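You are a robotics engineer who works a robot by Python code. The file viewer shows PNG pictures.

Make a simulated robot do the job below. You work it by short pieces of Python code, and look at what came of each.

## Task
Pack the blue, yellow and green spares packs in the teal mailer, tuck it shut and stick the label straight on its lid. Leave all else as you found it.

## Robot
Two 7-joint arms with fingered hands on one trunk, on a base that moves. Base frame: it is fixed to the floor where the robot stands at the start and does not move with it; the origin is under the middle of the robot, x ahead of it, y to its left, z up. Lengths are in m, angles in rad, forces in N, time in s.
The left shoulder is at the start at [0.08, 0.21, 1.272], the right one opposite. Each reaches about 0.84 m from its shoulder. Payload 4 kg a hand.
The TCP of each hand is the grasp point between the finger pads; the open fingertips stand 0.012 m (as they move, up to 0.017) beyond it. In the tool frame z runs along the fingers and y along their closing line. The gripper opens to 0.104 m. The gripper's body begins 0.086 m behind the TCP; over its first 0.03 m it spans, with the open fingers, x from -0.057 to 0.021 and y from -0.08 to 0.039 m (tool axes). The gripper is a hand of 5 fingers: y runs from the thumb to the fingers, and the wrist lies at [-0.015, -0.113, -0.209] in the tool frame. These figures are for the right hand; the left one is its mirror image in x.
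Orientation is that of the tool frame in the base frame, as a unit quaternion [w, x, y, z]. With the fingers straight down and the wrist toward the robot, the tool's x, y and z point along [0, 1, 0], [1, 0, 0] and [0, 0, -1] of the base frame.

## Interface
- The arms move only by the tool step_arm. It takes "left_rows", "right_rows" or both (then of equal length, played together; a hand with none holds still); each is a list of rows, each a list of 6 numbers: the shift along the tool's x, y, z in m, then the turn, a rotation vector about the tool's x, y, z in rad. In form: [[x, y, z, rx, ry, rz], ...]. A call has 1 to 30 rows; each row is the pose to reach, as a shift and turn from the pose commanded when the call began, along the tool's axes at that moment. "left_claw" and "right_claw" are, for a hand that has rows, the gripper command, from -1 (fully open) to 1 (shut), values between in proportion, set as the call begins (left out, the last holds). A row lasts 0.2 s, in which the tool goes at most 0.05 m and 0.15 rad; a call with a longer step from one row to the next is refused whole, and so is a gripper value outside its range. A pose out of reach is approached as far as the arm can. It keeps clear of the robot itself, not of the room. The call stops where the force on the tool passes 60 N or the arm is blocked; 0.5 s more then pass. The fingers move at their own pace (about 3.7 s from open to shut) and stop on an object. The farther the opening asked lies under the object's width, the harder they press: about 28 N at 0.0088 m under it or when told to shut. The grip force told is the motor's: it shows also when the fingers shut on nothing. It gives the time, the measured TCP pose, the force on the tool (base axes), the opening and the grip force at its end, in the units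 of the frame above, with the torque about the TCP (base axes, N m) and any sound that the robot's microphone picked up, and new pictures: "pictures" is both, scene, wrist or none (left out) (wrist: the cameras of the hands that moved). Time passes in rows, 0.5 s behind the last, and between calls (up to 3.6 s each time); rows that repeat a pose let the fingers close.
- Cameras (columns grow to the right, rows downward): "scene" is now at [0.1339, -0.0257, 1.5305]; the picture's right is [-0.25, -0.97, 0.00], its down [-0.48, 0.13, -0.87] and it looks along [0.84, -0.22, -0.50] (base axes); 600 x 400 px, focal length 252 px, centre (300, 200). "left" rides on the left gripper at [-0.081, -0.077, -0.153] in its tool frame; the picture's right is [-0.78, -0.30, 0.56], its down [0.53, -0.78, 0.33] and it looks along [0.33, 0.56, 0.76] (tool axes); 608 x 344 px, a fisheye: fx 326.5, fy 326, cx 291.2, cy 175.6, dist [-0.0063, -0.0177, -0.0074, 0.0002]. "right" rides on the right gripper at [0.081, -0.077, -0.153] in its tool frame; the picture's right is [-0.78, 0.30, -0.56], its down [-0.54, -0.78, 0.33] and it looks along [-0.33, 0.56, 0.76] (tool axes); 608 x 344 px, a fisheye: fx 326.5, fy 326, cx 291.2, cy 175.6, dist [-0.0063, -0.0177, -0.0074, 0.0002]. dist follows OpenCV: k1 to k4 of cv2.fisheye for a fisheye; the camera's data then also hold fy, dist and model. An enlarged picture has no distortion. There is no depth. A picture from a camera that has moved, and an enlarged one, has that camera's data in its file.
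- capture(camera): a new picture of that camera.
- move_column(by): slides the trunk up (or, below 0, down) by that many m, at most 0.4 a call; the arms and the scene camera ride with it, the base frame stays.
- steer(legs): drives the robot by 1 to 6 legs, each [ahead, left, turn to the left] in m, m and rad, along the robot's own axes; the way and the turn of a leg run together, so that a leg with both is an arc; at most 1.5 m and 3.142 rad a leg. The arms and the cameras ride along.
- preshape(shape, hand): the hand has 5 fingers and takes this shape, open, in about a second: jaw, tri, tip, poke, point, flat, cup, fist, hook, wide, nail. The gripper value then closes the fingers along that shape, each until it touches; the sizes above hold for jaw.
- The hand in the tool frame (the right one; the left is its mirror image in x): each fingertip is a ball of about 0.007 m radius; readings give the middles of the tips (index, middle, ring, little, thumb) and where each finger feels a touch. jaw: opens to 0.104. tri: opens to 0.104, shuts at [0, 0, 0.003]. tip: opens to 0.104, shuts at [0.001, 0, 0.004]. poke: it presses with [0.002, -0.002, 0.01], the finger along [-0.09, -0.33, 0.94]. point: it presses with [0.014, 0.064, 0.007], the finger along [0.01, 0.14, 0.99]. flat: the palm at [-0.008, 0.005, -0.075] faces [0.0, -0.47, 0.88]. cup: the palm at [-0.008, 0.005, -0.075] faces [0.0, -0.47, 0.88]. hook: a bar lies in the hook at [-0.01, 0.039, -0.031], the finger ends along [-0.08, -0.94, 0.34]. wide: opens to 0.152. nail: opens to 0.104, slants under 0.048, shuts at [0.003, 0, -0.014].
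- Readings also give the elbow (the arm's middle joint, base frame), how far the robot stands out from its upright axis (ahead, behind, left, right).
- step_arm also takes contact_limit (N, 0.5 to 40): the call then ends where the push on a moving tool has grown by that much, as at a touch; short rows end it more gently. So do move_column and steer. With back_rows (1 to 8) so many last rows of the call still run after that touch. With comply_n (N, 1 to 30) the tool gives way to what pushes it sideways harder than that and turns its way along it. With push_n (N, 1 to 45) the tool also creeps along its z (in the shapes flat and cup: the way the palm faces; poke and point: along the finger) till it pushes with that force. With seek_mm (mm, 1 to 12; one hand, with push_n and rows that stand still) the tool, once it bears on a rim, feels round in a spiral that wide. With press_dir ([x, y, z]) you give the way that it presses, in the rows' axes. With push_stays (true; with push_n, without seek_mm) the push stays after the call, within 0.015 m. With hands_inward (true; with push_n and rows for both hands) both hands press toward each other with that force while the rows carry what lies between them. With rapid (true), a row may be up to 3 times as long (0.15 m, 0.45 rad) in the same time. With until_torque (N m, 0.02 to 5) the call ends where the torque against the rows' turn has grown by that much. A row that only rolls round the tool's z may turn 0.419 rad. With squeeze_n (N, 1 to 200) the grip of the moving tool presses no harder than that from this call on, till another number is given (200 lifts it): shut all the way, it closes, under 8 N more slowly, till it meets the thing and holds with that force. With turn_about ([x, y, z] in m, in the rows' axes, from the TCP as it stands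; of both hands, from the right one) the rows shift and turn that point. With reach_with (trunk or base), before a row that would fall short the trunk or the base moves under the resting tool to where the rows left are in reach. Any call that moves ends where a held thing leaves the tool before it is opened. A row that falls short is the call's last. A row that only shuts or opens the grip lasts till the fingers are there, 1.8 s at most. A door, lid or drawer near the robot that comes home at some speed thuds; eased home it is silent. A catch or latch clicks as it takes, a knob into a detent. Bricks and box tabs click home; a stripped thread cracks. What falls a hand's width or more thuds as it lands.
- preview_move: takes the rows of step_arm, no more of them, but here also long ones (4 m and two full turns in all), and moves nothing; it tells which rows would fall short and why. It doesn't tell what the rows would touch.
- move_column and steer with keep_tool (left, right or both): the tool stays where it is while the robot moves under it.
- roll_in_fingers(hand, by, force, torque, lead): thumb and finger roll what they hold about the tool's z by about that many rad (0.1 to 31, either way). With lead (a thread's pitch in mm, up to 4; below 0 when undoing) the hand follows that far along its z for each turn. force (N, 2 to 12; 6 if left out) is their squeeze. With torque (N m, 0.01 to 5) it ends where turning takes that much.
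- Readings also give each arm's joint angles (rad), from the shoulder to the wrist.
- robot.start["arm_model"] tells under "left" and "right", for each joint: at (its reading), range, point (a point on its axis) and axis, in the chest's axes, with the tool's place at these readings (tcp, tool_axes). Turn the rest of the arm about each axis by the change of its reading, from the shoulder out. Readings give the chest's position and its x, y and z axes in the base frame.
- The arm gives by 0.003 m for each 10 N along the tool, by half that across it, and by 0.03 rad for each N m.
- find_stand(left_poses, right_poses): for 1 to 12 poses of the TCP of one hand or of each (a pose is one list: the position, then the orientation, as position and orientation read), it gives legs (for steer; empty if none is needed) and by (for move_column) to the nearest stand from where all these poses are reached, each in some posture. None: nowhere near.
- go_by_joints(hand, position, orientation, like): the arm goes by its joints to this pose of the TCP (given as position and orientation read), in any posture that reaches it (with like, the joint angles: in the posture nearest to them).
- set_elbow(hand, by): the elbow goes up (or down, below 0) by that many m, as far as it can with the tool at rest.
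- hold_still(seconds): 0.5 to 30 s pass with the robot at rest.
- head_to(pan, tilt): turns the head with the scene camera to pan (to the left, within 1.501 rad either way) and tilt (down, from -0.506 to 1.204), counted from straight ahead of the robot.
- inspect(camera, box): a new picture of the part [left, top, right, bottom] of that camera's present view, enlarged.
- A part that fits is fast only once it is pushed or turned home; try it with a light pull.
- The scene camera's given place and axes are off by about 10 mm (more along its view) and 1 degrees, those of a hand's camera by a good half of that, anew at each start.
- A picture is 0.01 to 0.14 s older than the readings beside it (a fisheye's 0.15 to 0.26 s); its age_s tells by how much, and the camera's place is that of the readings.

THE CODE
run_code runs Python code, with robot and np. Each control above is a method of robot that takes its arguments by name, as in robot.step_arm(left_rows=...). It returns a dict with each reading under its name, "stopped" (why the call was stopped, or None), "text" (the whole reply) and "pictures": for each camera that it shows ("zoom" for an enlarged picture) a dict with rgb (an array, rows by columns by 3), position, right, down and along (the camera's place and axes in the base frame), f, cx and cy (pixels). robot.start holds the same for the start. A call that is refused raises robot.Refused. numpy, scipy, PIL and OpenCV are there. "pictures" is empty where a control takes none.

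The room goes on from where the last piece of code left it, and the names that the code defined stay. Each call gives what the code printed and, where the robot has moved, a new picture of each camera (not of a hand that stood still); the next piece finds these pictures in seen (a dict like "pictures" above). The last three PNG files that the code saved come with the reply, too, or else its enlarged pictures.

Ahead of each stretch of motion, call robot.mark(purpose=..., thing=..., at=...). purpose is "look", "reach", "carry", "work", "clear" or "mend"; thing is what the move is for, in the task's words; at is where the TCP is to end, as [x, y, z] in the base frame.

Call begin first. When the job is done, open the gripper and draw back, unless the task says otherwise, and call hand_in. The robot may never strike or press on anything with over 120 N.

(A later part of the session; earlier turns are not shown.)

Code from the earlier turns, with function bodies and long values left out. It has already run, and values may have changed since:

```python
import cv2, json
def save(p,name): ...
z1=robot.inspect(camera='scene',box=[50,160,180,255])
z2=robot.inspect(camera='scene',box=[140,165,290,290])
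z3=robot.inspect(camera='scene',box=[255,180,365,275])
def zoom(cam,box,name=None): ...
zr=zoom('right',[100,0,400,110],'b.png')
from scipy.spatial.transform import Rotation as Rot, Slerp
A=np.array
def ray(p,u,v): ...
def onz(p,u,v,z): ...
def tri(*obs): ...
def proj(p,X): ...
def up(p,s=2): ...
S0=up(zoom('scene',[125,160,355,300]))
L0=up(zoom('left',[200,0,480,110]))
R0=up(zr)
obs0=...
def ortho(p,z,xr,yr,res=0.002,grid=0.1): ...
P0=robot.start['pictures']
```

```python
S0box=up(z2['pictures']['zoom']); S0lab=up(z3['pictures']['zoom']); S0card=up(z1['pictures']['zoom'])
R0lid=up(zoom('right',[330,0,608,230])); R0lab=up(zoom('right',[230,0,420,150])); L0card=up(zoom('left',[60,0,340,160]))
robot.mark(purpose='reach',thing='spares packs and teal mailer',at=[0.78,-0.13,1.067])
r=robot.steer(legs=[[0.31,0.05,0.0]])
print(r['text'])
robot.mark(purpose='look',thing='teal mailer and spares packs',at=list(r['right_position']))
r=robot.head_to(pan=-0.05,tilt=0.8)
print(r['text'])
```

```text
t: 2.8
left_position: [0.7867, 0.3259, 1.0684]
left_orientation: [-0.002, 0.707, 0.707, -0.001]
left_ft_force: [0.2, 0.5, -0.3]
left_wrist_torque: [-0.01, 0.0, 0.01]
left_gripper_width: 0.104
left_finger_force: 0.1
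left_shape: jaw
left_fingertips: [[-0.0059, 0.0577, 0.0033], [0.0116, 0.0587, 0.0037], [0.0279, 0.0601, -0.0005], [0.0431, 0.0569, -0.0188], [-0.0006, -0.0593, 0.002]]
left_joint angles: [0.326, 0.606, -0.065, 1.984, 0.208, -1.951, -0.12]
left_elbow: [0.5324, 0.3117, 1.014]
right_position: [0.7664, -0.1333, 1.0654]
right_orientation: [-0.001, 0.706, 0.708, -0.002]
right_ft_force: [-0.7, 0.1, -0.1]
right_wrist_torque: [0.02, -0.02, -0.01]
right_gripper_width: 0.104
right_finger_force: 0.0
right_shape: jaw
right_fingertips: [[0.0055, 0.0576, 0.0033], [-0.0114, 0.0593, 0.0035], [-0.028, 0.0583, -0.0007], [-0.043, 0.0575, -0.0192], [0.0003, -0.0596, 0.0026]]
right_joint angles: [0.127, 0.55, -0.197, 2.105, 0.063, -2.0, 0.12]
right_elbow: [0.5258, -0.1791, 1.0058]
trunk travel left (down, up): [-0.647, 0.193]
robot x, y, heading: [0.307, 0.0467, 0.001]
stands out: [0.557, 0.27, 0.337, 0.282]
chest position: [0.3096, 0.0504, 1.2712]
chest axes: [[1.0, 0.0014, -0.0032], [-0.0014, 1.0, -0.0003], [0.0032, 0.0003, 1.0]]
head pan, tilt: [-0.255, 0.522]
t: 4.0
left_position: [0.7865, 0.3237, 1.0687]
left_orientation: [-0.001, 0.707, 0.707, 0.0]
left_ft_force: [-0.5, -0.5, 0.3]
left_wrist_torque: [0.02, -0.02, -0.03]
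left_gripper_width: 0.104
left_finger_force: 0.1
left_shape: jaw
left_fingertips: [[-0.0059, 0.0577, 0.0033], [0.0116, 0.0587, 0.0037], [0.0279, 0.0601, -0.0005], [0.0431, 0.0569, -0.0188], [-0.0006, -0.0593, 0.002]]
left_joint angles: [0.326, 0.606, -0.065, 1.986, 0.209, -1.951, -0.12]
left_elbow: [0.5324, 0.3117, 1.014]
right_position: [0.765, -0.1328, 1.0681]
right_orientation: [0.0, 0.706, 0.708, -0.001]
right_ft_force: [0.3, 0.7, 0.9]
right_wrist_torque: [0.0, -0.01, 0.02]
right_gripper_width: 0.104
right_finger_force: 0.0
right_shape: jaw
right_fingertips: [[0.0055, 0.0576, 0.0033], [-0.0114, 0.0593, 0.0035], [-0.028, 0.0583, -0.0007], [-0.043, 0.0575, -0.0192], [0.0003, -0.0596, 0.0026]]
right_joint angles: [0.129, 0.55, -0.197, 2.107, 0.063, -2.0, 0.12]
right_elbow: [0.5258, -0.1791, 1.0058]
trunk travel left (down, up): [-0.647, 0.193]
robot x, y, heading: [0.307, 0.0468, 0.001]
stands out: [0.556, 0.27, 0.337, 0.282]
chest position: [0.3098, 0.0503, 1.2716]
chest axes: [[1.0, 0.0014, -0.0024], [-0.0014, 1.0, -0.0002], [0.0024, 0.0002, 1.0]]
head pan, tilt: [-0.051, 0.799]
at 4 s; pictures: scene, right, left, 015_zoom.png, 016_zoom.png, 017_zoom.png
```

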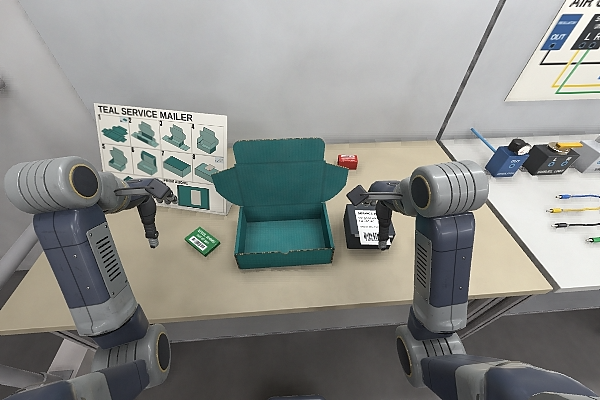

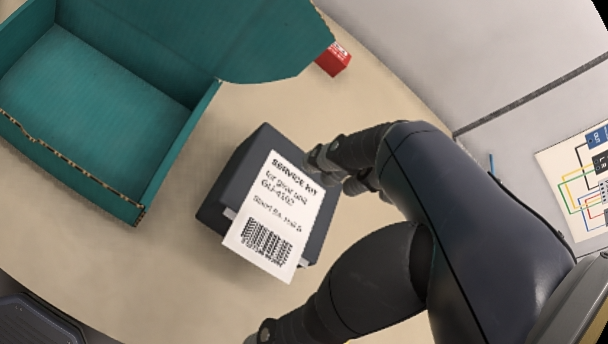

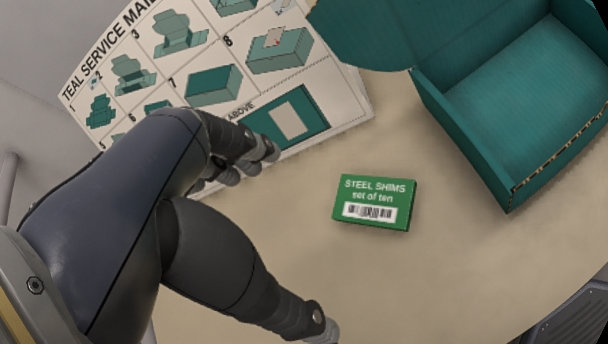

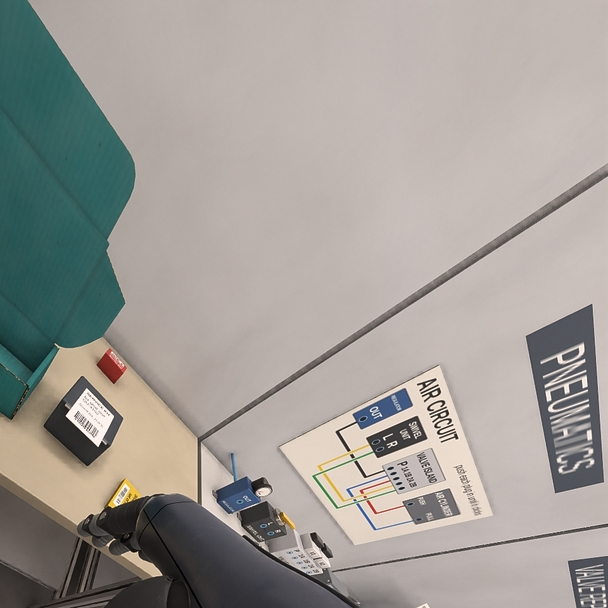

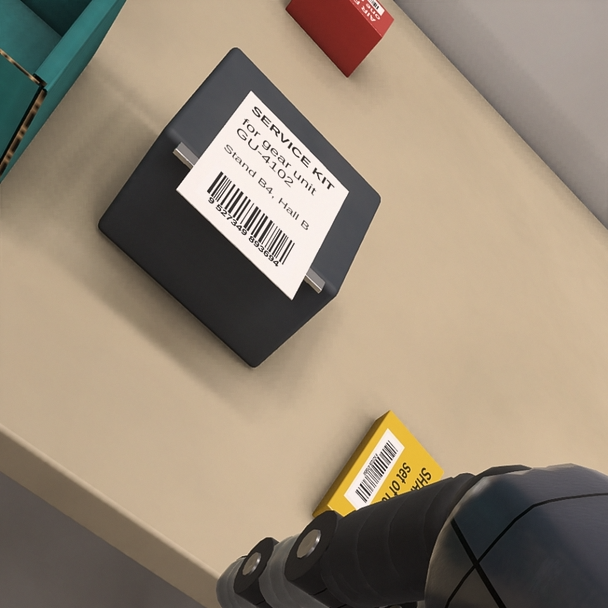

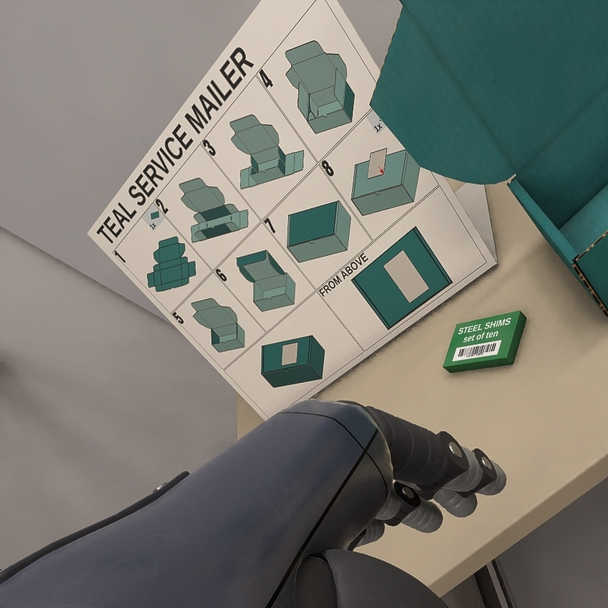

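```python
P1=dict(seen)
S1=up(zoom('scene',[175,130,400,280]));save(S1,'a.png')
L1=up(zoom('left',[310,0,608,240]));save(L1,'b.png')
R1=up(zoom('right',[0,0,330,260]));save(R1,'c.png')
```

```text
at 4 s; pictures: a.png, b.png, c.png
```

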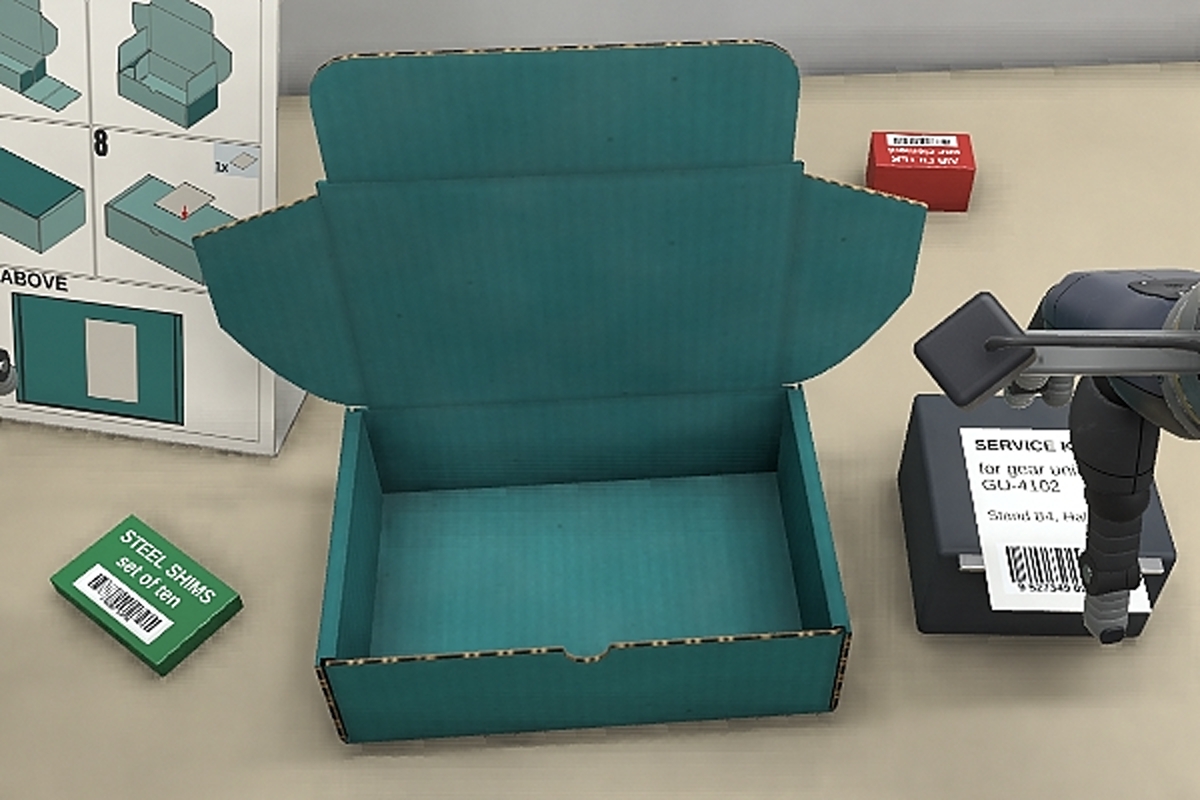

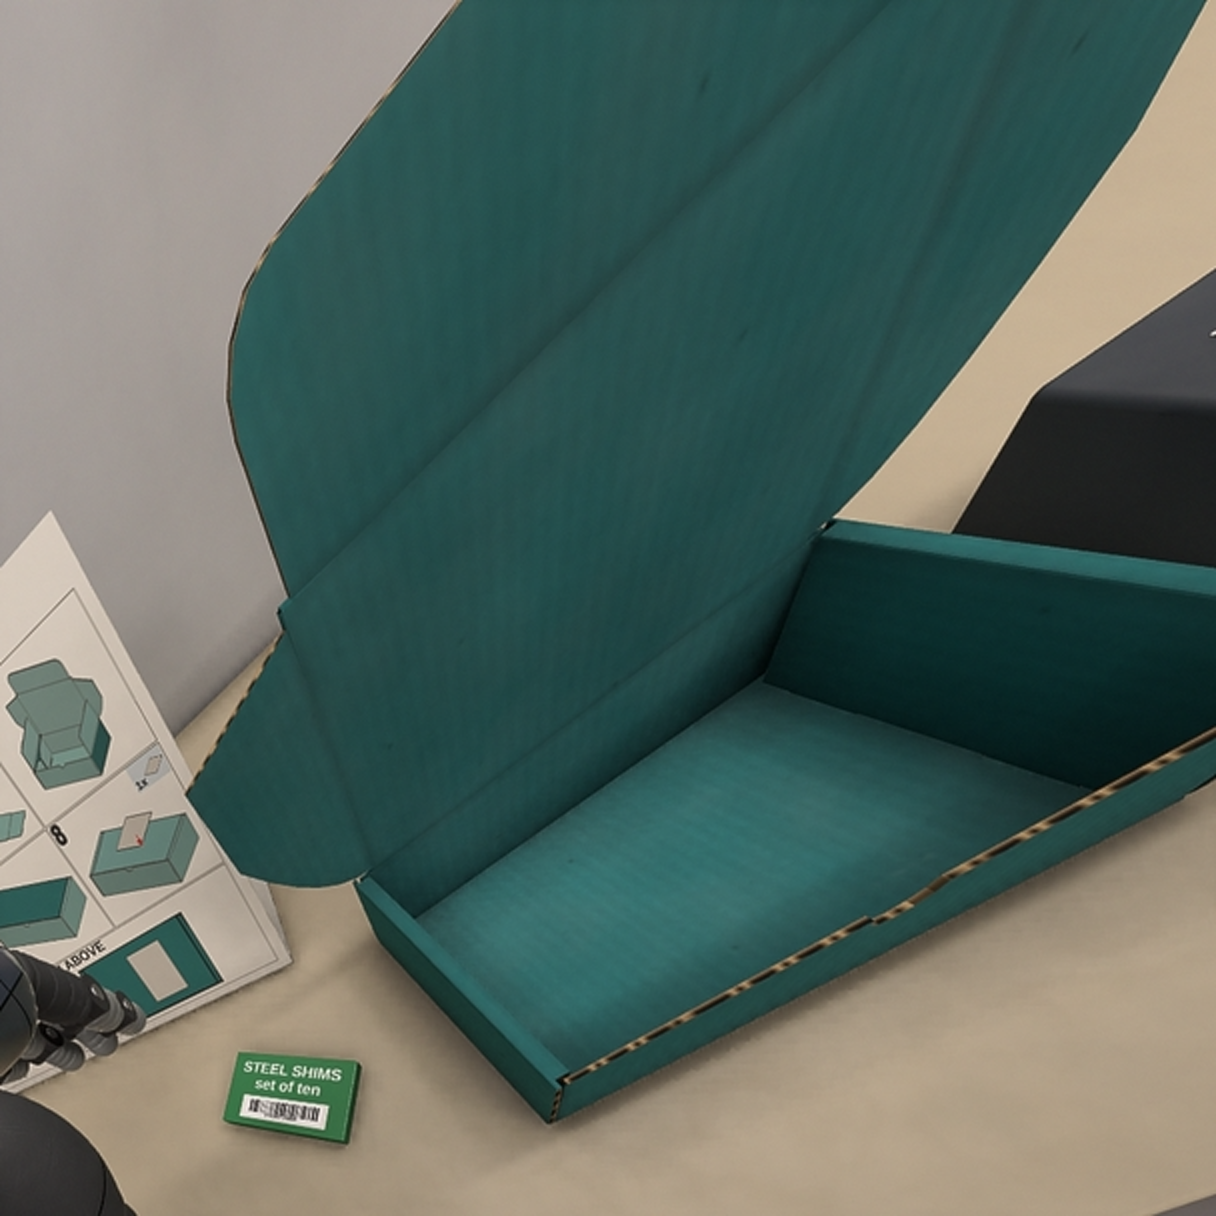

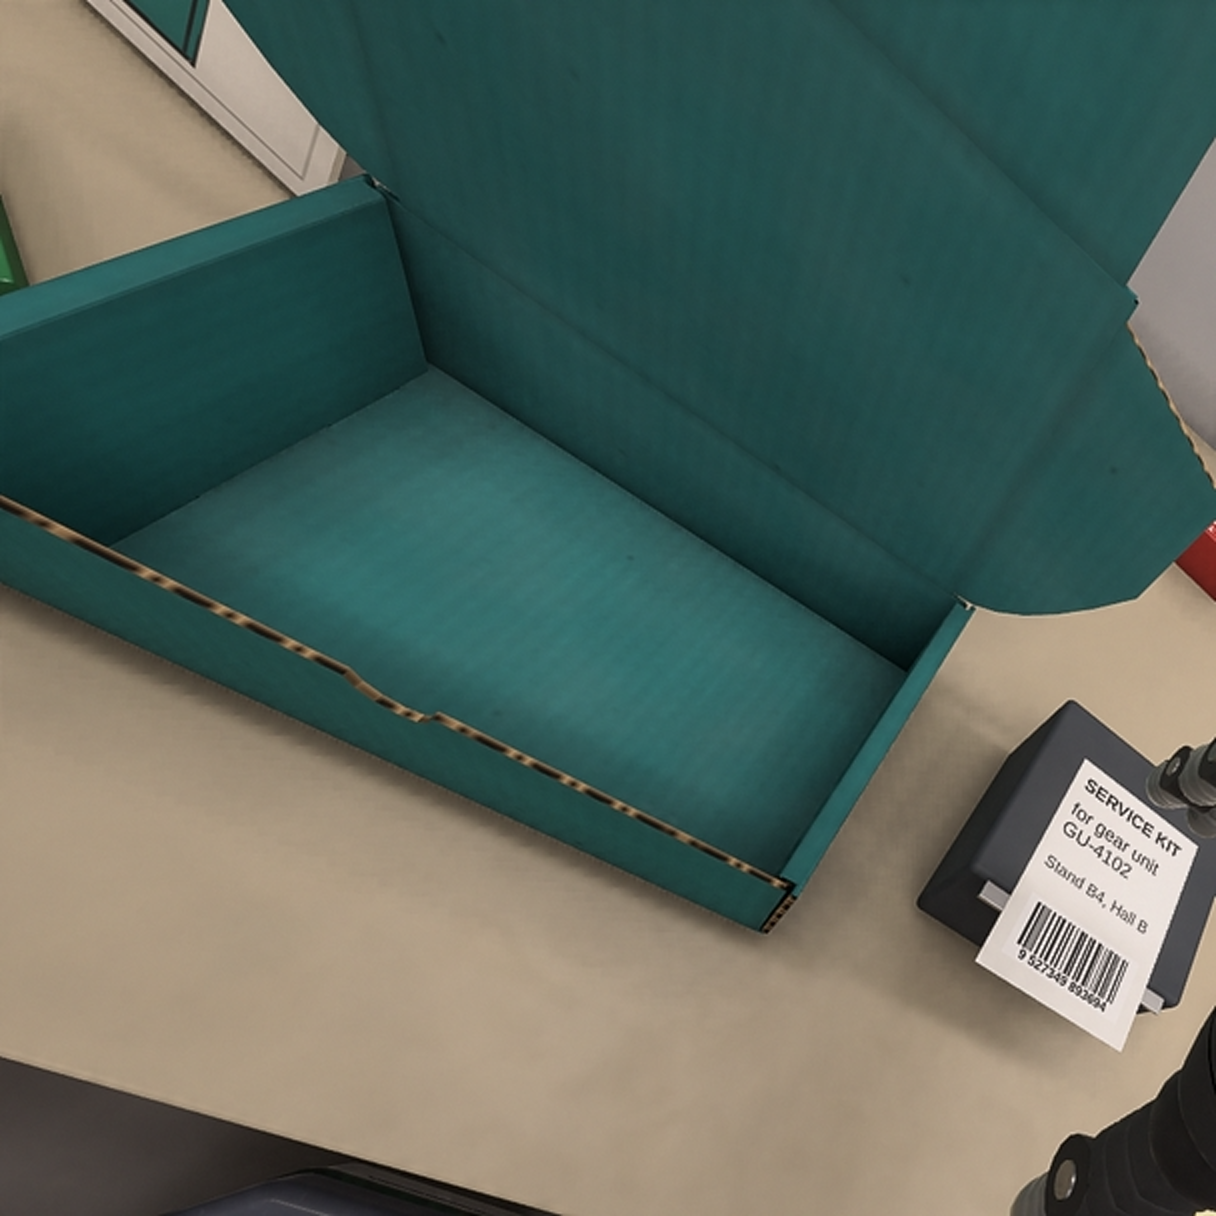

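```python
from scipy.optimize import least_squares
for p in (S0,S0box,S0lab,S0card,S1):p['cam']='scene'
for p in (L0,L0card,L1):p['cam']='left'
for p in (R0,R0lid,R0lab,R1):p['cam']='right'
OBS={k:list(v) for k,v in obs0.items()}
def add(p,**kw):
    for k,(u,v) in kw.items(): OBS.setdefault(k,[]).append((p,u,v))
add(S1,FLbot=(346,743),FLtop=(326,664),FRbot=(833,711),FRtop=(843,632),notchL=(565,650),notchR=(611,647),inBR=(777,472),inBL=(383,494),hingeL=(367,408),hingeR=(784,385),earLtip=(192,239),earRtip=(927,207),earR2=(910,294),earL2=(221,327),
 g1=(131,515),g2=(240,596),g3=(159,669),g4=(50,579),g3b=(164,678),lab1=(960,428),lab4=(992,611),lab3=(1152,611),red=(967,211),lidL=(317,182),lidR=(803,161),cardBR=(277,456),dotA=(399,316),dotE=(844,240),dotT=(674,79))
add(L1,FLbot=(553,1123),FLtop=(563,1083),inBR=(764,680),hingeL=(367,874),earLtip=(187,795),earL2=(242,874),earR2=(1136,131),g1=(238,1052),g2=(358,1060),g3=(345,1140),g4=(223,1121),lidL=(279,611),cardBR=(292,962),cardTR=(51,511),dotA=(389,745),dotE=(1079,42),dotT=(703,82))
add(R1,FRbot=(765,933),FRtop=(788,887),notchL=(347,671),notchR=(436,716),inBL=(428,363),hingeR=(958,597),earR2=(1137,598),lab1=(1084,759),lab2=(1197,841),lab3=(1122,1052),lab4=(976,961),lidR=(1137,298),dotE=(1114,470),dotA=(573,73))
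add(S0,lidL=(274,228),lidR=(637,183),cardBR=(251,491),cardTR=(245,72),earL2=(201,359),dotA=(346,332),dotE=(675,235),dotT=(533,128))
add(L0,cardBR=(309,567),dotA=(302,161),earL2=(139,353))
add(R0,dotE=(935,65))
add(R0lid,lidR=(217,486),earRtip=(249,604))
CAL={c:np.zeros(7) for c in('scene','left','right')}
def corr(p,cal=None,cam=None):
    c=(cal or CAL)[cam or p['cam']]
    M=np.stack([p['right'],p['down'],p['along']],1)
    q=dict(p);q['position']=p['position']+M@c[:3];M2=M@Rot.from_rotvec(c[3:6]).as_matrix()
    q['right'],q['down'],q['along']=M2.T
    q['f']=p['f']*(1+c[6])
    if 'fy' in p:q['fy']=p['fy']*(1+c[6])
    return q
KNOWN=[]  # (pic,u,v,X,sigma)
ZPRI={}
def bundle(fs=0.002,verbose=True):
    names=[k for k in OBS if len(OBS[k])>1]
    X0=np.concatenate([tri(*OBS[k])[0] for k in names])
    cams=['scene','left','right']
    sig=np.concatenate([[.006,.006,.012,.012,.012,.012,fs]]+[[.004,.004,.007,.007,.007,.007,fs]]*2)
    def res(x):
        cal={c:x[7*i:7*i+7] for i,c in enumerate(cams)};out=[x[:21]/sig];cache={}
        for j,k in enumerate(names):
            X=x[21+3*j:24+3*j]
            for p,u,v in OBS[k]:
                if id(p) not in cache:cache[id(p)]=corr(p,cal)
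                out.append((proj(cache[id(p)],X)[0]-[u,v])/2.0)
            if k in ZPRI: out.append([(X[2]-ZPRI[k][0])/ZPRI[k][1]])
        for p,u,v,X,s in KNOWN:
            out.append((proj(corr(p,cal),X)[0]-[u,v])/s)
        return np.concatenate(out)
    s=least_squares(res,np.r_[np.zeros(21),X0],loss='soft_l1',f_scale=2.0,x_scale=0.01)
    C=np.linalg.inv(s.jac.T@s.jac);sd=np.sqrt(np.diag(C))
    for i,c in enumerate(cams):CAL[c]=s.x[7*i:7*i+7];print(c,CAL[c],sd[7*i:7*i+7])
    PT={k:s.x[21+3*j:24+3*j] for j,k in enumerate(names)}
    if verbose:
      for j,k in enumerate(names):
        print(k,PT[k],sd[21+3*j:24+3*j],[round(float(np.linalg.norm(proj(corr(p),PT[k])[0]-[u,v])),1) for p,u,v in OBS[k]])
    print('cost',s.cost)
    return PT
PT=bundle()
```

```text
scene [-0.0011  0.0049  0.     -0.0099  0.0015 -0.0064  0.0004] [0.0027 0.003  0.003  0.0035 0.0018 0.0021 0.0019]
left [-0.0014  0.0002 -0.001   0.001   0.0101  0.0079  0.0002] [0.0029 0.0023 0.0025 0.0022 0.0027 0.0024 0.0019]
right [ 0.0008 -0.0001  0.0038  0.0057 -0.0047  0.0002  0.0008] [0.0024 0.0024 0.003  0.0017 0.0031 0.002  0.002 ]
FLbot [0.7618 0.1878 0.8863] [0.0022 0.0026 0.0032] [0.3, 1.1, 1.4, 1.8]
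FLtop [0.7632 0.1859 0.9597] [0.0021 0.0026 0.0031] [2.6, 1.6, 1.4, 1.4]
FRbot [ 0.771  -0.0573  0.8846] [0.0023 0.0027 0.0032] [0.7, 0.8, 0.9, 0.4, 0.9]
FRtop [ 0.7702 -0.0549  0.9596] [0.0023 0.0027 0.0031] [2.4, 1.2, 0.8, 1.7]
notchL [0.7654 0.0769 0.9596] [0.0023 0.0026 0.0031] [2.1, 1.3, 0.4, 2.6, 0.6]
notchR [0.7659 0.0545 0.9596] [0.0023 0.0026 0.0031] [1.9, 1.1, 2.3, 0.9, 0.8]
inBR [ 0.9224 -0.0438  0.8897] [0.0024 0.0028 0.0032] [1.5, 2.8, 2.9, 1.6]
inBL [0.9139 0.1852 0.893 ] [0.003  0.0029 0.0037] [2.1, 3.9, 2.6, 4.1]
hingeL [0.923  0.1841 0.9585] [0.0029 0.0026 0.0034] [1.3, 1.8, 1.2, 3.7]
hingeR [ 0.9248 -0.0429  0.9638] [0.0031 0.0027 0.0034] [2.5, 2.6, 0.5, 1.7]
earLtip [0.9197 0.2457 1.0834] [0.003  0.0026 0.0032] [1.9, 0.5, 1.1, 0.9]
earRtip [ 0.9258 -0.1039  1.0862] [0.0034 0.0027 0.0032] [0.9, 0.9, 0.4, 1.9]
earR2 [ 0.9281 -0.1044  1.0279] [0.0022 0.0027 0.0029] [4.6, 2.1, 1.8, 1.4, 0.4]
g1 [0.8975 0.3192 0.9035] [0.0032 0.0029 0.004 ] [2.2, 4.0, 1.1, 3.0]
g2 [0.8466 0.2531 0.8958] [0.0025 0.0027 0.0035] [0.7, 0.2, 0.7, 1.2]
g3 [0.8049 0.2876 0.8939] [0.0024 0.0027 0.0035] [2.1, 2.1, 1.2, 1.2]
g4 [0.8613 0.3572 0.895 ] [0.0028 0.0028 0.0037] [0.3, 0.8, 1.0, 1.3]
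g3b [0.8049 0.2877 0.8841] [0.0031 0.0028 0.0039] [1.3, 0.7, 0.5]
lab1 [ 0.8931 -0.1342  0.9603] [0.0029 0.0028 0.0034] [0.9, 0.8, 0.2, 1.6]
lab2 [ 0.8938 -0.2109  0.9579] [0.0032 0.0029 0.0035] [1.7, 1.7, 2.0]
lab3 [ 0.7759 -0.2041  0.9582] [0.0024 0.0028 0.0032] [2.5, 1.2, 0.9, 0.3]
lab4 [ 0.7798 -0.1281  0.9582] [0.0024 0.0027 0.0031] [0.8, 1.0, 1.2, 0.5]
y1 [ 0.8457 -0.3181  0.8992] [0.0121 0.0059 0.0094] [1.0, 0.7]
red [ 1.152  -0.2015  0.893 ] [0.0061 0.0032 0.0043] [2.0, 0.7, 0.8]
earL2 [0.9197 0.2462 1.0249] [0.0029 0.0026 0.0033] [0.0, 1.1, 0.5, 1.1]
lidL [0.9221 0.1826 1.1135] [0.003  0.0026 0.0032] [0.5, 1.0, 1.0]
lidR [ 0.9245 -0.041   1.1161] [0.0036 0.0027 0.0032] [1.2, 0.4, 2.1, 1.2]
cardBR [0.9528 0.2525 0.8852] [0.0032 0.0027 0.0037] [1.4, 0.3, 1.6, 0.3]
dotA [0.9382 0.1552 1.0208] [0.0043 0.0027 0.0032] [15.7, 12.1, 63.3, 8.2, 3.9]
dotE [ 0.9272 -0.0651  1.0674] [0.0023 0.0027 0.0029] [3.1, 2.1, 1.9, 4.5, 0.4]
dotT [0.9602 0.0176 1.1207] [0.0031 0.0028 0.003 ] [32.3, 6.6, 34.8]
cardTR [1.0998 0.2199 1.1484] [0.0055 0.0027 0.0032] [0.5, 0.7]
cost 202.4902042888839
at 4 s; pictures: none, as the robot has not moved
```

```python
OBS['dotA']=[o for o in OBS['dotA'] if o[0] is not R1]
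OBS['dotT']=[o for o in OBS['dotT'] if o[0] is not L1]
OBS['g1']=[o for o in OBS['g1'] if o[0] is not L0]
PT=bundle()
ST=dict(r)
def qR(q): return Rot.from_quat([q[1],q[2],q[3],q[0]])
def Rq(R): q=R.as_quat(); return [float(q[3]),float(q[0]),float(q[1]),float(q[2])]
RD=Rot.from_matrix(A([[0,1,0],[1,0,0],[0,0,-1.]]).T)
def Rz(a):return Rot.from_rotvec([0,0,a])
def Ry(a):return Rot.from_rotvec([0,a,0])
def Rx(a):return Rot.from_rotvec([a,0,0])
rad=np.radians
AM=robot.start['arm_model']
def fk(h,q,chest=None):
    m=AM[h];Rm=np.eye(3);t=np.zeros(3);pts=[];axs=[]
    for i in range(7):
        p=A(m['point'][i]);a=A(m['axis'][i]);a=a/np.linalg.norm(a)
        pts.append(Rm@p+t);axs.append(Rm@a)
        Ri=Rot.from_rotvec(a*(q[i]-m['at'][i])).as_matrix()
        t=t+Rm@(p-Ri@p);Rm=Rm@Ri
    tcp=Rm@A(m['tcp'])+t;Rt=Rm@A(m['tool_axes']).T
    if chest is None: cp=A(ST['chest position']);C=A(ST['chest axes']).T
    else: cp,C=chest
    return cp+C@tcp,Rot.from_matrix(C@Rt),A(pts)@C.T+cp,A(axs)@C.T
def ik(h,p,R,q0=None,chest=None,it=60):
    q=A(ST[h+'_joint angles'] if q0 is None else q0,float);rg=A(AM[h]['range'])
    for _ in range(it):
        t,Rt,pts,axs=fk(h,q,chest);e=np.r_[A(p)-t,0.3*(R*Rt.inv()).as_rotvec()]
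        if np.linalg.norm(e)<2e-4:break
        J=np.vstack([np.cross(axs,t-pts).T,0.3*axs.T]);free=np.ones(7,bool)
        for _2 in range(3):
            Jf=J*free;dq=Jf.T@np.linalg.solve(Jf@Jf.T+1e-4*np.eye(6),e)
            bad=((q>=rg[:,1]-0.011)&(dq>0))|((q<=rg[:,0]+0.011)&(dq<0))
            if not bad.any():break
            free&=~bad
        dq*=min(1,0.25/np.abs(dq).max());q=np.clip(q+dq,rg[:,0]+0.01,rg[:,1]-0.01)
    return q,np.linalg.norm(e)
for h in('left','right'):
    t,Rt,pts,_=fk(h,ST[h+'_joint angles']);print(t,ST[h+'_position'],pts[3],ST[h+'_elbow'],pts[5])
print('yellow',[onz(corr(R0lab),u,v,0.899) for u,v in[(780,820),(886,942),(655,1012)]],[onz(corr(R0lab),u,v,0.885) for u,v in[(752,838),(626,1030)]])
save(S0lab,'a.png')
```

```text
scene [-0.0008  0.0046  0.0004 -0.0084  0.     -0.0094  0.0001] [0.0027 0.003  0.0029 0.0035 0.0018 0.0021 0.0019]
left [-0.0006  0.0008  0.0003  0.0038  0.0077  0.0056 -0.0002] [0.0029 0.0023 0.0025 0.0022 0.0027 0.0023 0.0019]
right [ 0.0012 -0.0021  0.0062  0.0053 -0.0042 -0.0005  0.0002] [0.0024 0.0024 0.003  0.0016 0.0031 0.0019 0.002 ]
FLbot [0.763  0.1881 0.8861] [0.0022 0.0026 0.0032] [0.8, 0.8, 1.2, 1.8]
FLtop [0.764  0.1863 0.9597] [0.0021 0.0026 0.0031] [2.6, 1.7, 1.6, 1.5]
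FRbot [ 0.7736 -0.0575  0.8838] [0.0023 0.0027 0.0031] [0.9, 0.5, 0.8, 0.9, 0.5]
FRtop [ 0.7729 -0.055   0.9586] [0.0023 0.0027 0.0031] [2.0, 1.1, 1.2, 1.6]
notchL [0.7681 0.0768 0.9584] [0.0023 0.0026 0.003 ] [1.2, 0.8, 0.5, 2.0, 0.1]
notchR [0.7686 0.0544 0.9585] [0.0023 0.0026 0.003 ] [1.3, 1.0, 2.1, 0.5, 0.7]
inBR [ 0.924  -0.0432  0.89  ] [0.0024 0.0028 0.0032] [1.4, 2.0, 3.3, 0.9]
inBL [0.9177 0.1861 0.8906] [0.0029 0.0028 0.0036] [1.4, 2.9, 1.5, 3.7]
hingeL [0.9229 0.1847 0.9596] [0.0029 0.0026 0.0034] [0.8, 1.9, 0.9, 4.0]
hingeR [ 0.9281 -0.0428  0.9625] [0.0031 0.0027 0.0034] [1.7, 2.4, 0.6, 2.0]
earLtip [0.9186 0.2461 1.0844] [0.003  0.0026 0.0032] [1.7, 0.5, 1.0, 0.5]
earRtip [ 0.9299 -0.1038  1.085 ] [0.0033 0.0027 0.0032] [0.1, 1.0, 0.2, 1.9]
earR2 [ 0.9298 -0.1042  1.0275] [0.0022 0.0027 0.0029] [3.4, 2.3, 1.5, 0.3, 0.7]
g1 [0.9025 0.323  0.8979] [0.0039 0.0031 0.005 ] [0.2, 0.3, 0.7]
g2 [0.8469 0.2533 0.8965] [0.0025 0.0027 0.0035] [1.2, 0.6, 0.7, 1.6]
g3 [0.8054 0.2879 0.8942] [0.0024 0.0027 0.0034] [1.3, 2.2, 1.3, 1.8]
g4 [0.8612 0.3572 0.8958] [0.0028 0.0028 0.0036] [0.8, 0.5, 1.0, 0.5]
g3b [0.8051 0.2878 0.8848] [0.0031 0.0028 0.0038] [0.7, 0.1, 0.6]
lab1 [ 0.8962 -0.1343  0.9595] [0.0029 0.0028 0.0034] [1.3, 0.8, 0.4, 1.5]
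lab2 [ 0.8967 -0.211   0.9572] [0.0032 0.0029 0.0035] [1.1, 1.4, 2.0]
lab3 [ 0.7787 -0.2044  0.9575] [0.0024 0.0028 0.0032] [2.0, 0.8, 0.7, 0.2]
lab4 [ 0.7826 -0.1282  0.9574] [0.0024 0.0027 0.0031] [0.7, 0.7, 1.1, 0.6]
y1 [ 0.8538 -0.3206  0.8949] [0.0122 0.006  0.0095] [0.9, 0.6]
red [ 1.1587 -0.2018  0.8906] [0.0061 0.0032 0.0043] [1.3, 0.4, 0.5]
earL2 [0.9189 0.2465 1.0261] [0.0029 0.0026 0.0033] [0.7, 1.3, 0.7, 1.2]
lidL [0.9221 0.1833 1.1135] [0.003  0.0026 0.0032] [1.0, 0.6, 0.5]
lidR [ 0.9286 -0.0408  1.1147] [0.0036 0.0027 0.0032] [1.1, 0.6, 0.9, 1.4]
cardBR [0.9524 0.2528 0.8868] [0.0031 0.0027 0.0037] [1.3, 0.1, 1.2, 0.1]
dotA [0.9215 0.1575 1.0294] [0.0027 0.0026 0.0032] [1.1, 0.4, 1.6, 0.3]
dotE [ 0.9286 -0.065   1.0669] [0.0022 0.0027 0.0029] [1.1, 0.4, 0.8, 6.2, 0.9]
dotT [0.9298 0.0198 1.1609] [0.0075 0.0027 0.0053] [0.1, 0.1]
cardTR [1.0979 0.2208 1.1491] [0.0054 0.0027 0.0032] [0.2, 0.2]
cost 32.14146718289226
[0.7833 0.3243 1.0706] [0.7865, 0.3237, 1.0687] [0.5323 0.311  1.0137] [0.5324, 0.3117, 1.014] [0.6697 0.3394 1.2797]
[ 0.7624 -0.1335  1.0689] [0.765, -0.1328, 1.0681] [ 0.5255 -0.1816  1.0057] [0.5258, -0.1791, 1.0058] [ 0.6486 -0.1485  1.278 ]
yellow [array([ 0.8483, -0.3175,  0.899 ]), array([ 0.8364, -0.3694,  0.899 ]), array([ 0.7414, -0.2941,  0.899 ])] [array([ 0.8512, -0.3182,  0.885 ]), array([ 0.7435, -0.295 ,  0.885 ])]
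at 4 s; pictures: a.png
```

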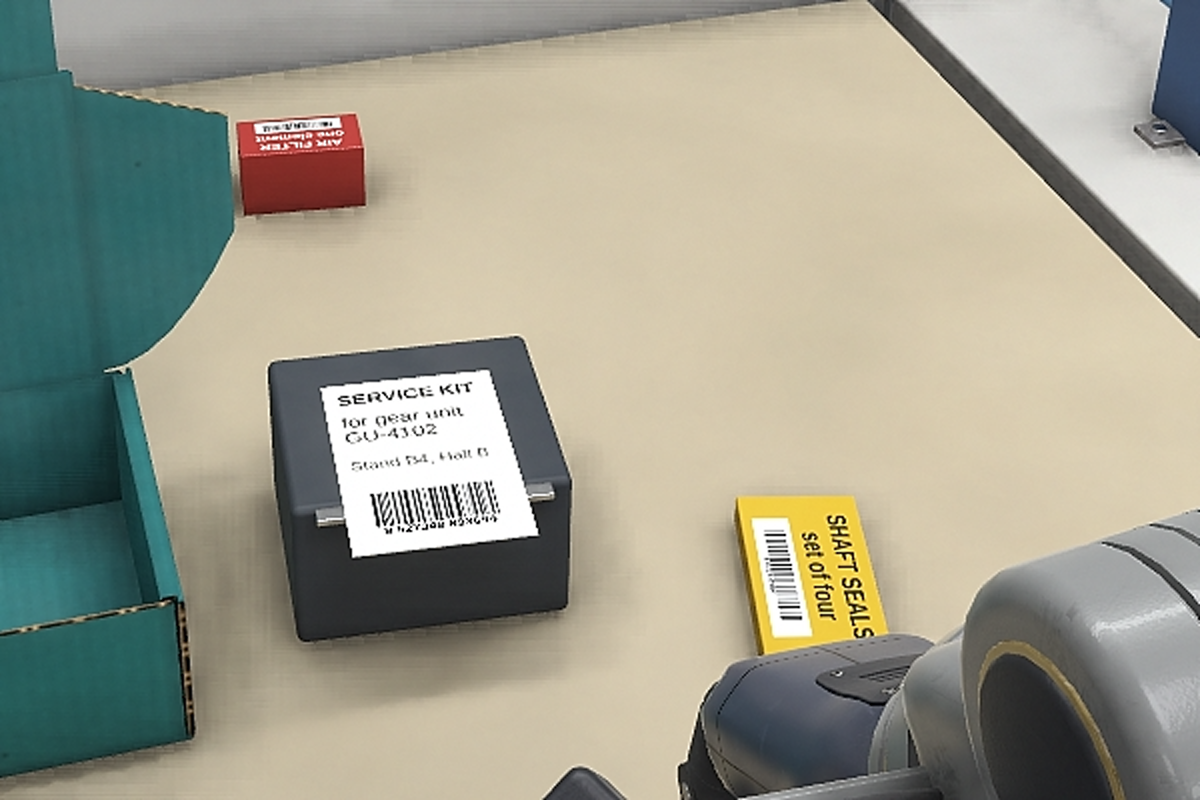

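```python
CMD={h:(A(ST[h+'_position']),qR(ST[h+'_orientation'])) for h in('left','right')}
def meas(h): return A(ST[h+'_position']),qR(ST[h+'_orientation'])
def sync(*hs):
    for h in hs or('left','right'):CMD[h]=meas(h)
def dense(start,wps,blend=0.04):
    W=[start]+[(A(p,float),R) for p,R in wps]
    L=[max(np.linalg.norm(b[0]-a[0]),(b[1]*a[1].inv()).magnitude()/3,1e-5) for a,b in zip(W,W[1:])]
    s=np.r_[0,np.cumsum(L)];sl=Slerp(s,Rot.concatenate([w[1] for w in W]));Pm=A([w[0] for w in W])
    def lin(t):
        t=np.clip(t,0,s[-1]);return np.stack([np.interp(t,s,Pm[:,k]) for k in range(3)],-1),sl(t)
    T=np.linspace(0,s[-1],400);P,R=lin(T);Q=R.as_quat()
    for i in range(1,len(W)-1):
        b=min(blend,L[i-1]*0.5,L[i]*0.5)
        if b<1e-4:continue
        m=np.abs(T-s[i])<b
        if not m.any():continue
        u=(T[m]-s[i]+b)/(2*b);(c,Rc)=lin(A([s[i]-b,s[i],s[i]+b]));w=np.stack([(1-u)**2,2*u*(1-u),u**2],1)
        P[m]=w@c;rv=(Rc*Rc[1].inv()).as_rotvec();Q[m]=(Rot.from_rotvec(w@rv)*Rc[1]).as_quat()
    R=Rot.from_quat(Q)
    ds=np.maximum(np.linalg.norm(np.diff(P,axis=0),axis=1),(R[1:]*R[:-1].inv()).magnitude()/3)+1e-9
    return np.r_[0,np.cumsum(ds)],P,R
def prof(n):
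    k=np.arange(n)+0.5;v=np.minimum(1,np.minimum(k/2.0,(n-k)/3.0));return np.cumsum(v)/v.sum(),v.max()/v.sum()
def nrows(d,step):
    n=1
    while prof(n)[1]*d[0][-1]>step:n+=1
    return n
def sample(d,n):
    s,P,R=d;t=np.clip(prof(n)[0]*s[-1],0,s[-1]);Rs=Slerp(s,R)(t)
    return [(A([np.interp(x,s,P[:,k]) for k in range(3)]),Rs[i]) for i,x in enumerate(t)]
def torows(h,poses):
    p0,R0_=CMD[h];return [[float(x) for x in np.r_[R0_.inv().apply(p-p0),(R0_.inv()*R).as_rotvec()]] for p,R in poses]
def plan(left=None,right=None,step=0.035,blend=0.04,n=None):
    D={h:dense(CMD[h],w,blend) for h,w in(('left',left),('right',right)) if w}
    n=max([nrows(d,step) for d in D.values()]+[n or 1])
    return {h:sample(d,n) for h,d in D.items()}
def report(r,hs):
    known=('t:','left_','right_','trunk travel','robot x','stands out','chest ','head pan')
    print('t',r['t'],'stopped:',r['stopped'],[l for l in r['text'].split('\n') if not l.startswith(known)],'chest z',r['chest position'][2])
    for h in hs:
        p,R=meas(h)
        print(' ',h,p,'err',p-CMD[h][0],'rot',(R*CMD[h][1].inv()).as_rotvec(),'F',r[h+'_ft_force'],'T',r[h+'_wrist_torque'],'w',r[h+'_gripper_width'],'grip',r[h+'_finger_force'],'q',r[h+'_joint angles'],
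          {k:v for k,v in r.items() if k.startswith(h) and k not in robot.start})
def run(pl,quiet=False,**kw):
    n=len(next(iter(pl.values())));i=0
    while i<n:
        m=min(30,n-i);part={h:v[i:i+m] for h,v in pl.items()}
        r=robot.step_arm(**{h+'_rows':torows(h,v) for h,v in part.items()},**kw);ST.clear();ST.update(r)
        for h,v in part.items():CMD[h]=v[-1]
        i+=m
        if r['stopped']:break
    if not quiet or r['stopped']:report(r,pl.keys())
    if r['stopped']:sync(*pl.keys())
    return r
def go(left=None,right=None,step=0.035,blend=0.04,n=None,**kw): return run(plan(left,right,step,blend,n),**kw)
def prev(pl):
    n=len(next(iter(pl.values())));idx=np.unique(np.linspace(0,n-1,min(n,30)).round().astype(int))
    r=robot.preview_move(**{h+'_rows':torows(h,[v[i] for i in idx]) for h,v in pl.items()});print(r['text']);return r
def claw(w): return float(np.clip(1-2*w/0.104,-1,1))
def mark(purpose,thing,at): robot.mark(purpose=purpose,thing=thing,at=[float(x) for x in at])
def Z(cam,box,name=None,s=2):
    p=up(zoom(cam,[int(b) for b in box]),s);p['cam']=cam
    if name:save(p,name)
    return p
RG=Rz(rad(-39.8))*RD; RY=Rz(rad(77.8))*RD
pG=A([0.854,0.3053,0.9]);pY=A([0.791,-0.333,0.9])
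pl=plan(left=[(pG+[0,0,0.07],RG),(pG,RG)],right=[(pY+[0,0,0.11],RY),(pY,RY)]);prev(pl)
for h in pl:
    q=None
    for p,R in pl[h]:q,e=ik(h,p,R,q)
    print(h,q,e,fk(h,q)[2][3:6])
```

```text
every row is in reach
left fingertips at the last pose, as now bent (base frame): [[0.893, 0.265, 0.898], [0.905, 0.277, 0.897], [0.916, 0.29, 0.901], [0.924, 0.303, 0.92], [0.807, 0.344, 0.899]]
right fingertips at the last pose, as now bent (base frame): [[0.796, -0.275, 0.897], [0.813, -0.278, 0.896], [0.83, -0.282, 0.9], [0.844, -0.287, 0.919], [0.777, -0.391, 0.898]]
left [ 0.3834  0.5167 -0.0955  1.3579  0.5752 -1.4886 -0.9217] 1.6186916564423013e-05 [[0.5071 0.311  1.001 ]
 [0.5896 0.3344 1.0486]
 [0.7765 0.3895 1.1092]]
right [ 0.8716  0.8174 -0.5156  0.9553  1.017  -1.8135 -1.6884] 5.7203335463064426e-05 [[ 0.5129 -0.3243  1.0538]
 [ 0.5996 -0.3585  1.084 ]
 [ 0.7816 -0.4471  1.1092]]
at 4 s; pictures: scene
```

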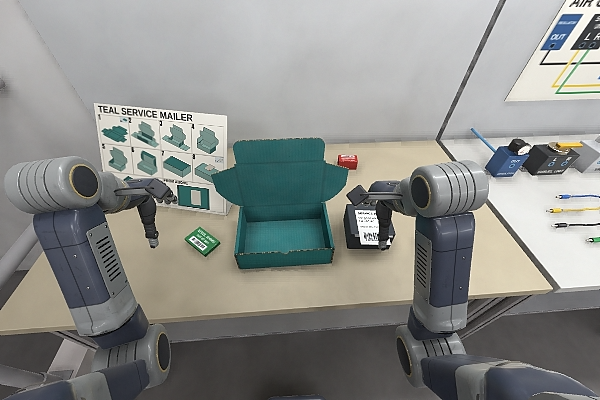

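```python
R1lab=Z('right',[190,110,350,295]); L1g=Z('left',[300,100,540,260])
gT=pG+RG.apply([-0.004,0,0]); yT=pY+RY.apply([0.004,0,0])
mark('reach','yellow and green spares packs',[yT[0],yT[1],1.01])
r=go(left=[([gT[0],gT[1],0.965],RG)],right=[([yT[0],yT[1]+0.03,1.055],Rz(rad(66))*RD),([yT[0],yT[1],1.01],RY)],left_claw=claw(0.078),right_claw=claw(0.078),step=0.04)
R2=Z('right',[200,0,608,250],'a.png')
```

```text
t 7.9 stopped: None ["left joints allow a turn about the tool's z of: [2.443, -3.84]", "right joints allow a turn about the tool's z of: [2.618, -1.745]"] chest z 1.2701
  left [0.8504 0.3035 0.9656] err [-0.001   0.0013  0.0006] rot [-0.0017  0.0036  0.0001] F [-0.1, 0.1, 0.4] T [0.03, 0.02, -0.01] w 0.0786 grip 0.0 q [0.382, 0.599, -0.087, 1.485, 0.583, -1.667, -0.812] {"left joints allow a turn about the tool's z of": [2.443, -3.84]}
  right [ 0.7856 -0.3328  1.0101] err [-0.0015 -0.0006  0.0001] rot [ 0.0055 -0.0046 -0.0055] F [0.2, -0.4, -0.2] T [0.02, 0.04, -0.01] w 0.0783 grip 0.1 q [0.97, 0.979, -0.635, 1.147, 1.265, -1.948, -1.426] {"right joints allow a turn about the tool's z of": [2.618, -1.745]}
at 8 s; pictures: scene, right, left, a.png
```

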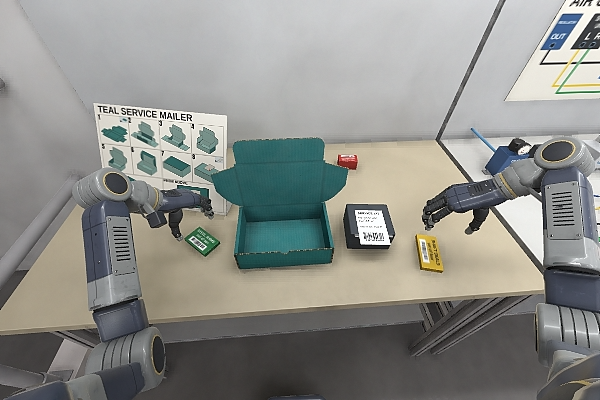

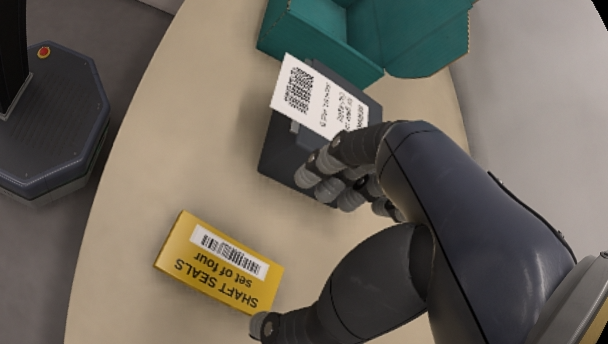

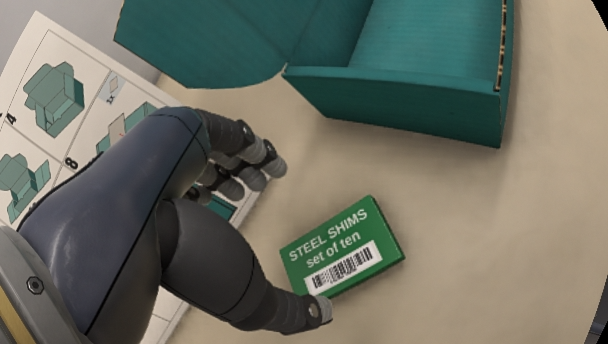

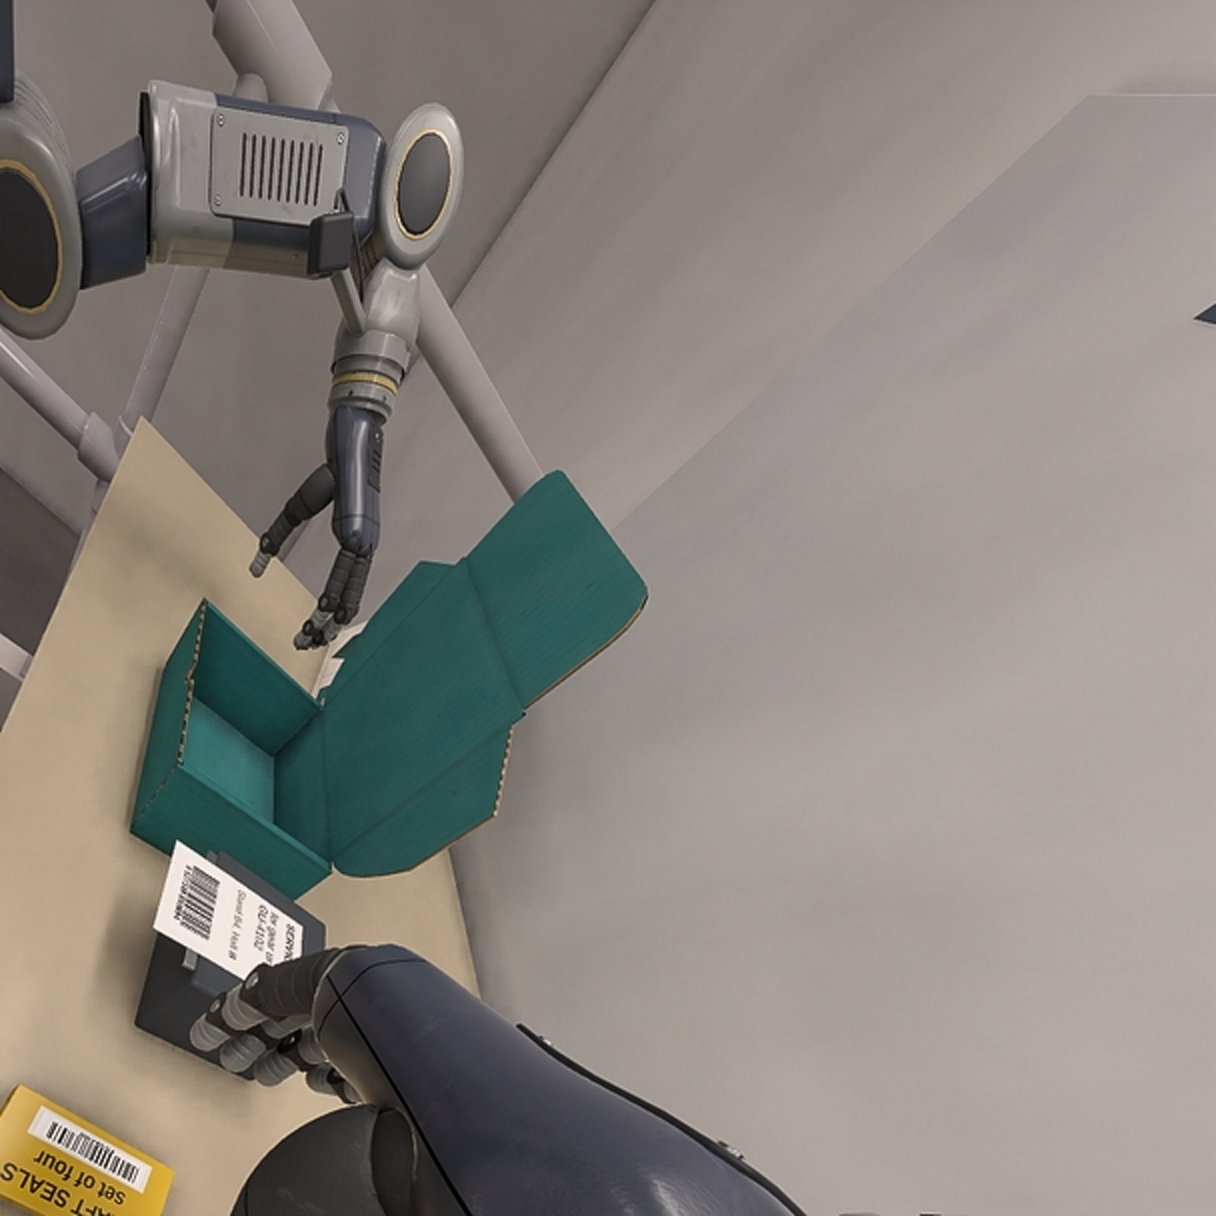

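```python
P2=dict(seen)
for c in P2:P2[c]['cam']=c
for c in P1:P1[c]['cam']=c
ims=[ortho(corr(p),0.885,(0.6,1.4),(-0.6,0.7),0.002) for p in (R2,P2['left'],P2['scene'],P1['left'])]
save(np.vstack([np.hstack(ims[:2]),np.hstack(ims[2:])]),'a.png')
R2y=Z('right',[130,40,400,330],'b.png')
L2=Z('left',[100,0,520,330],'c.png')
```

```text
at 8 s; pictures: a.png, b.png, c.png
```

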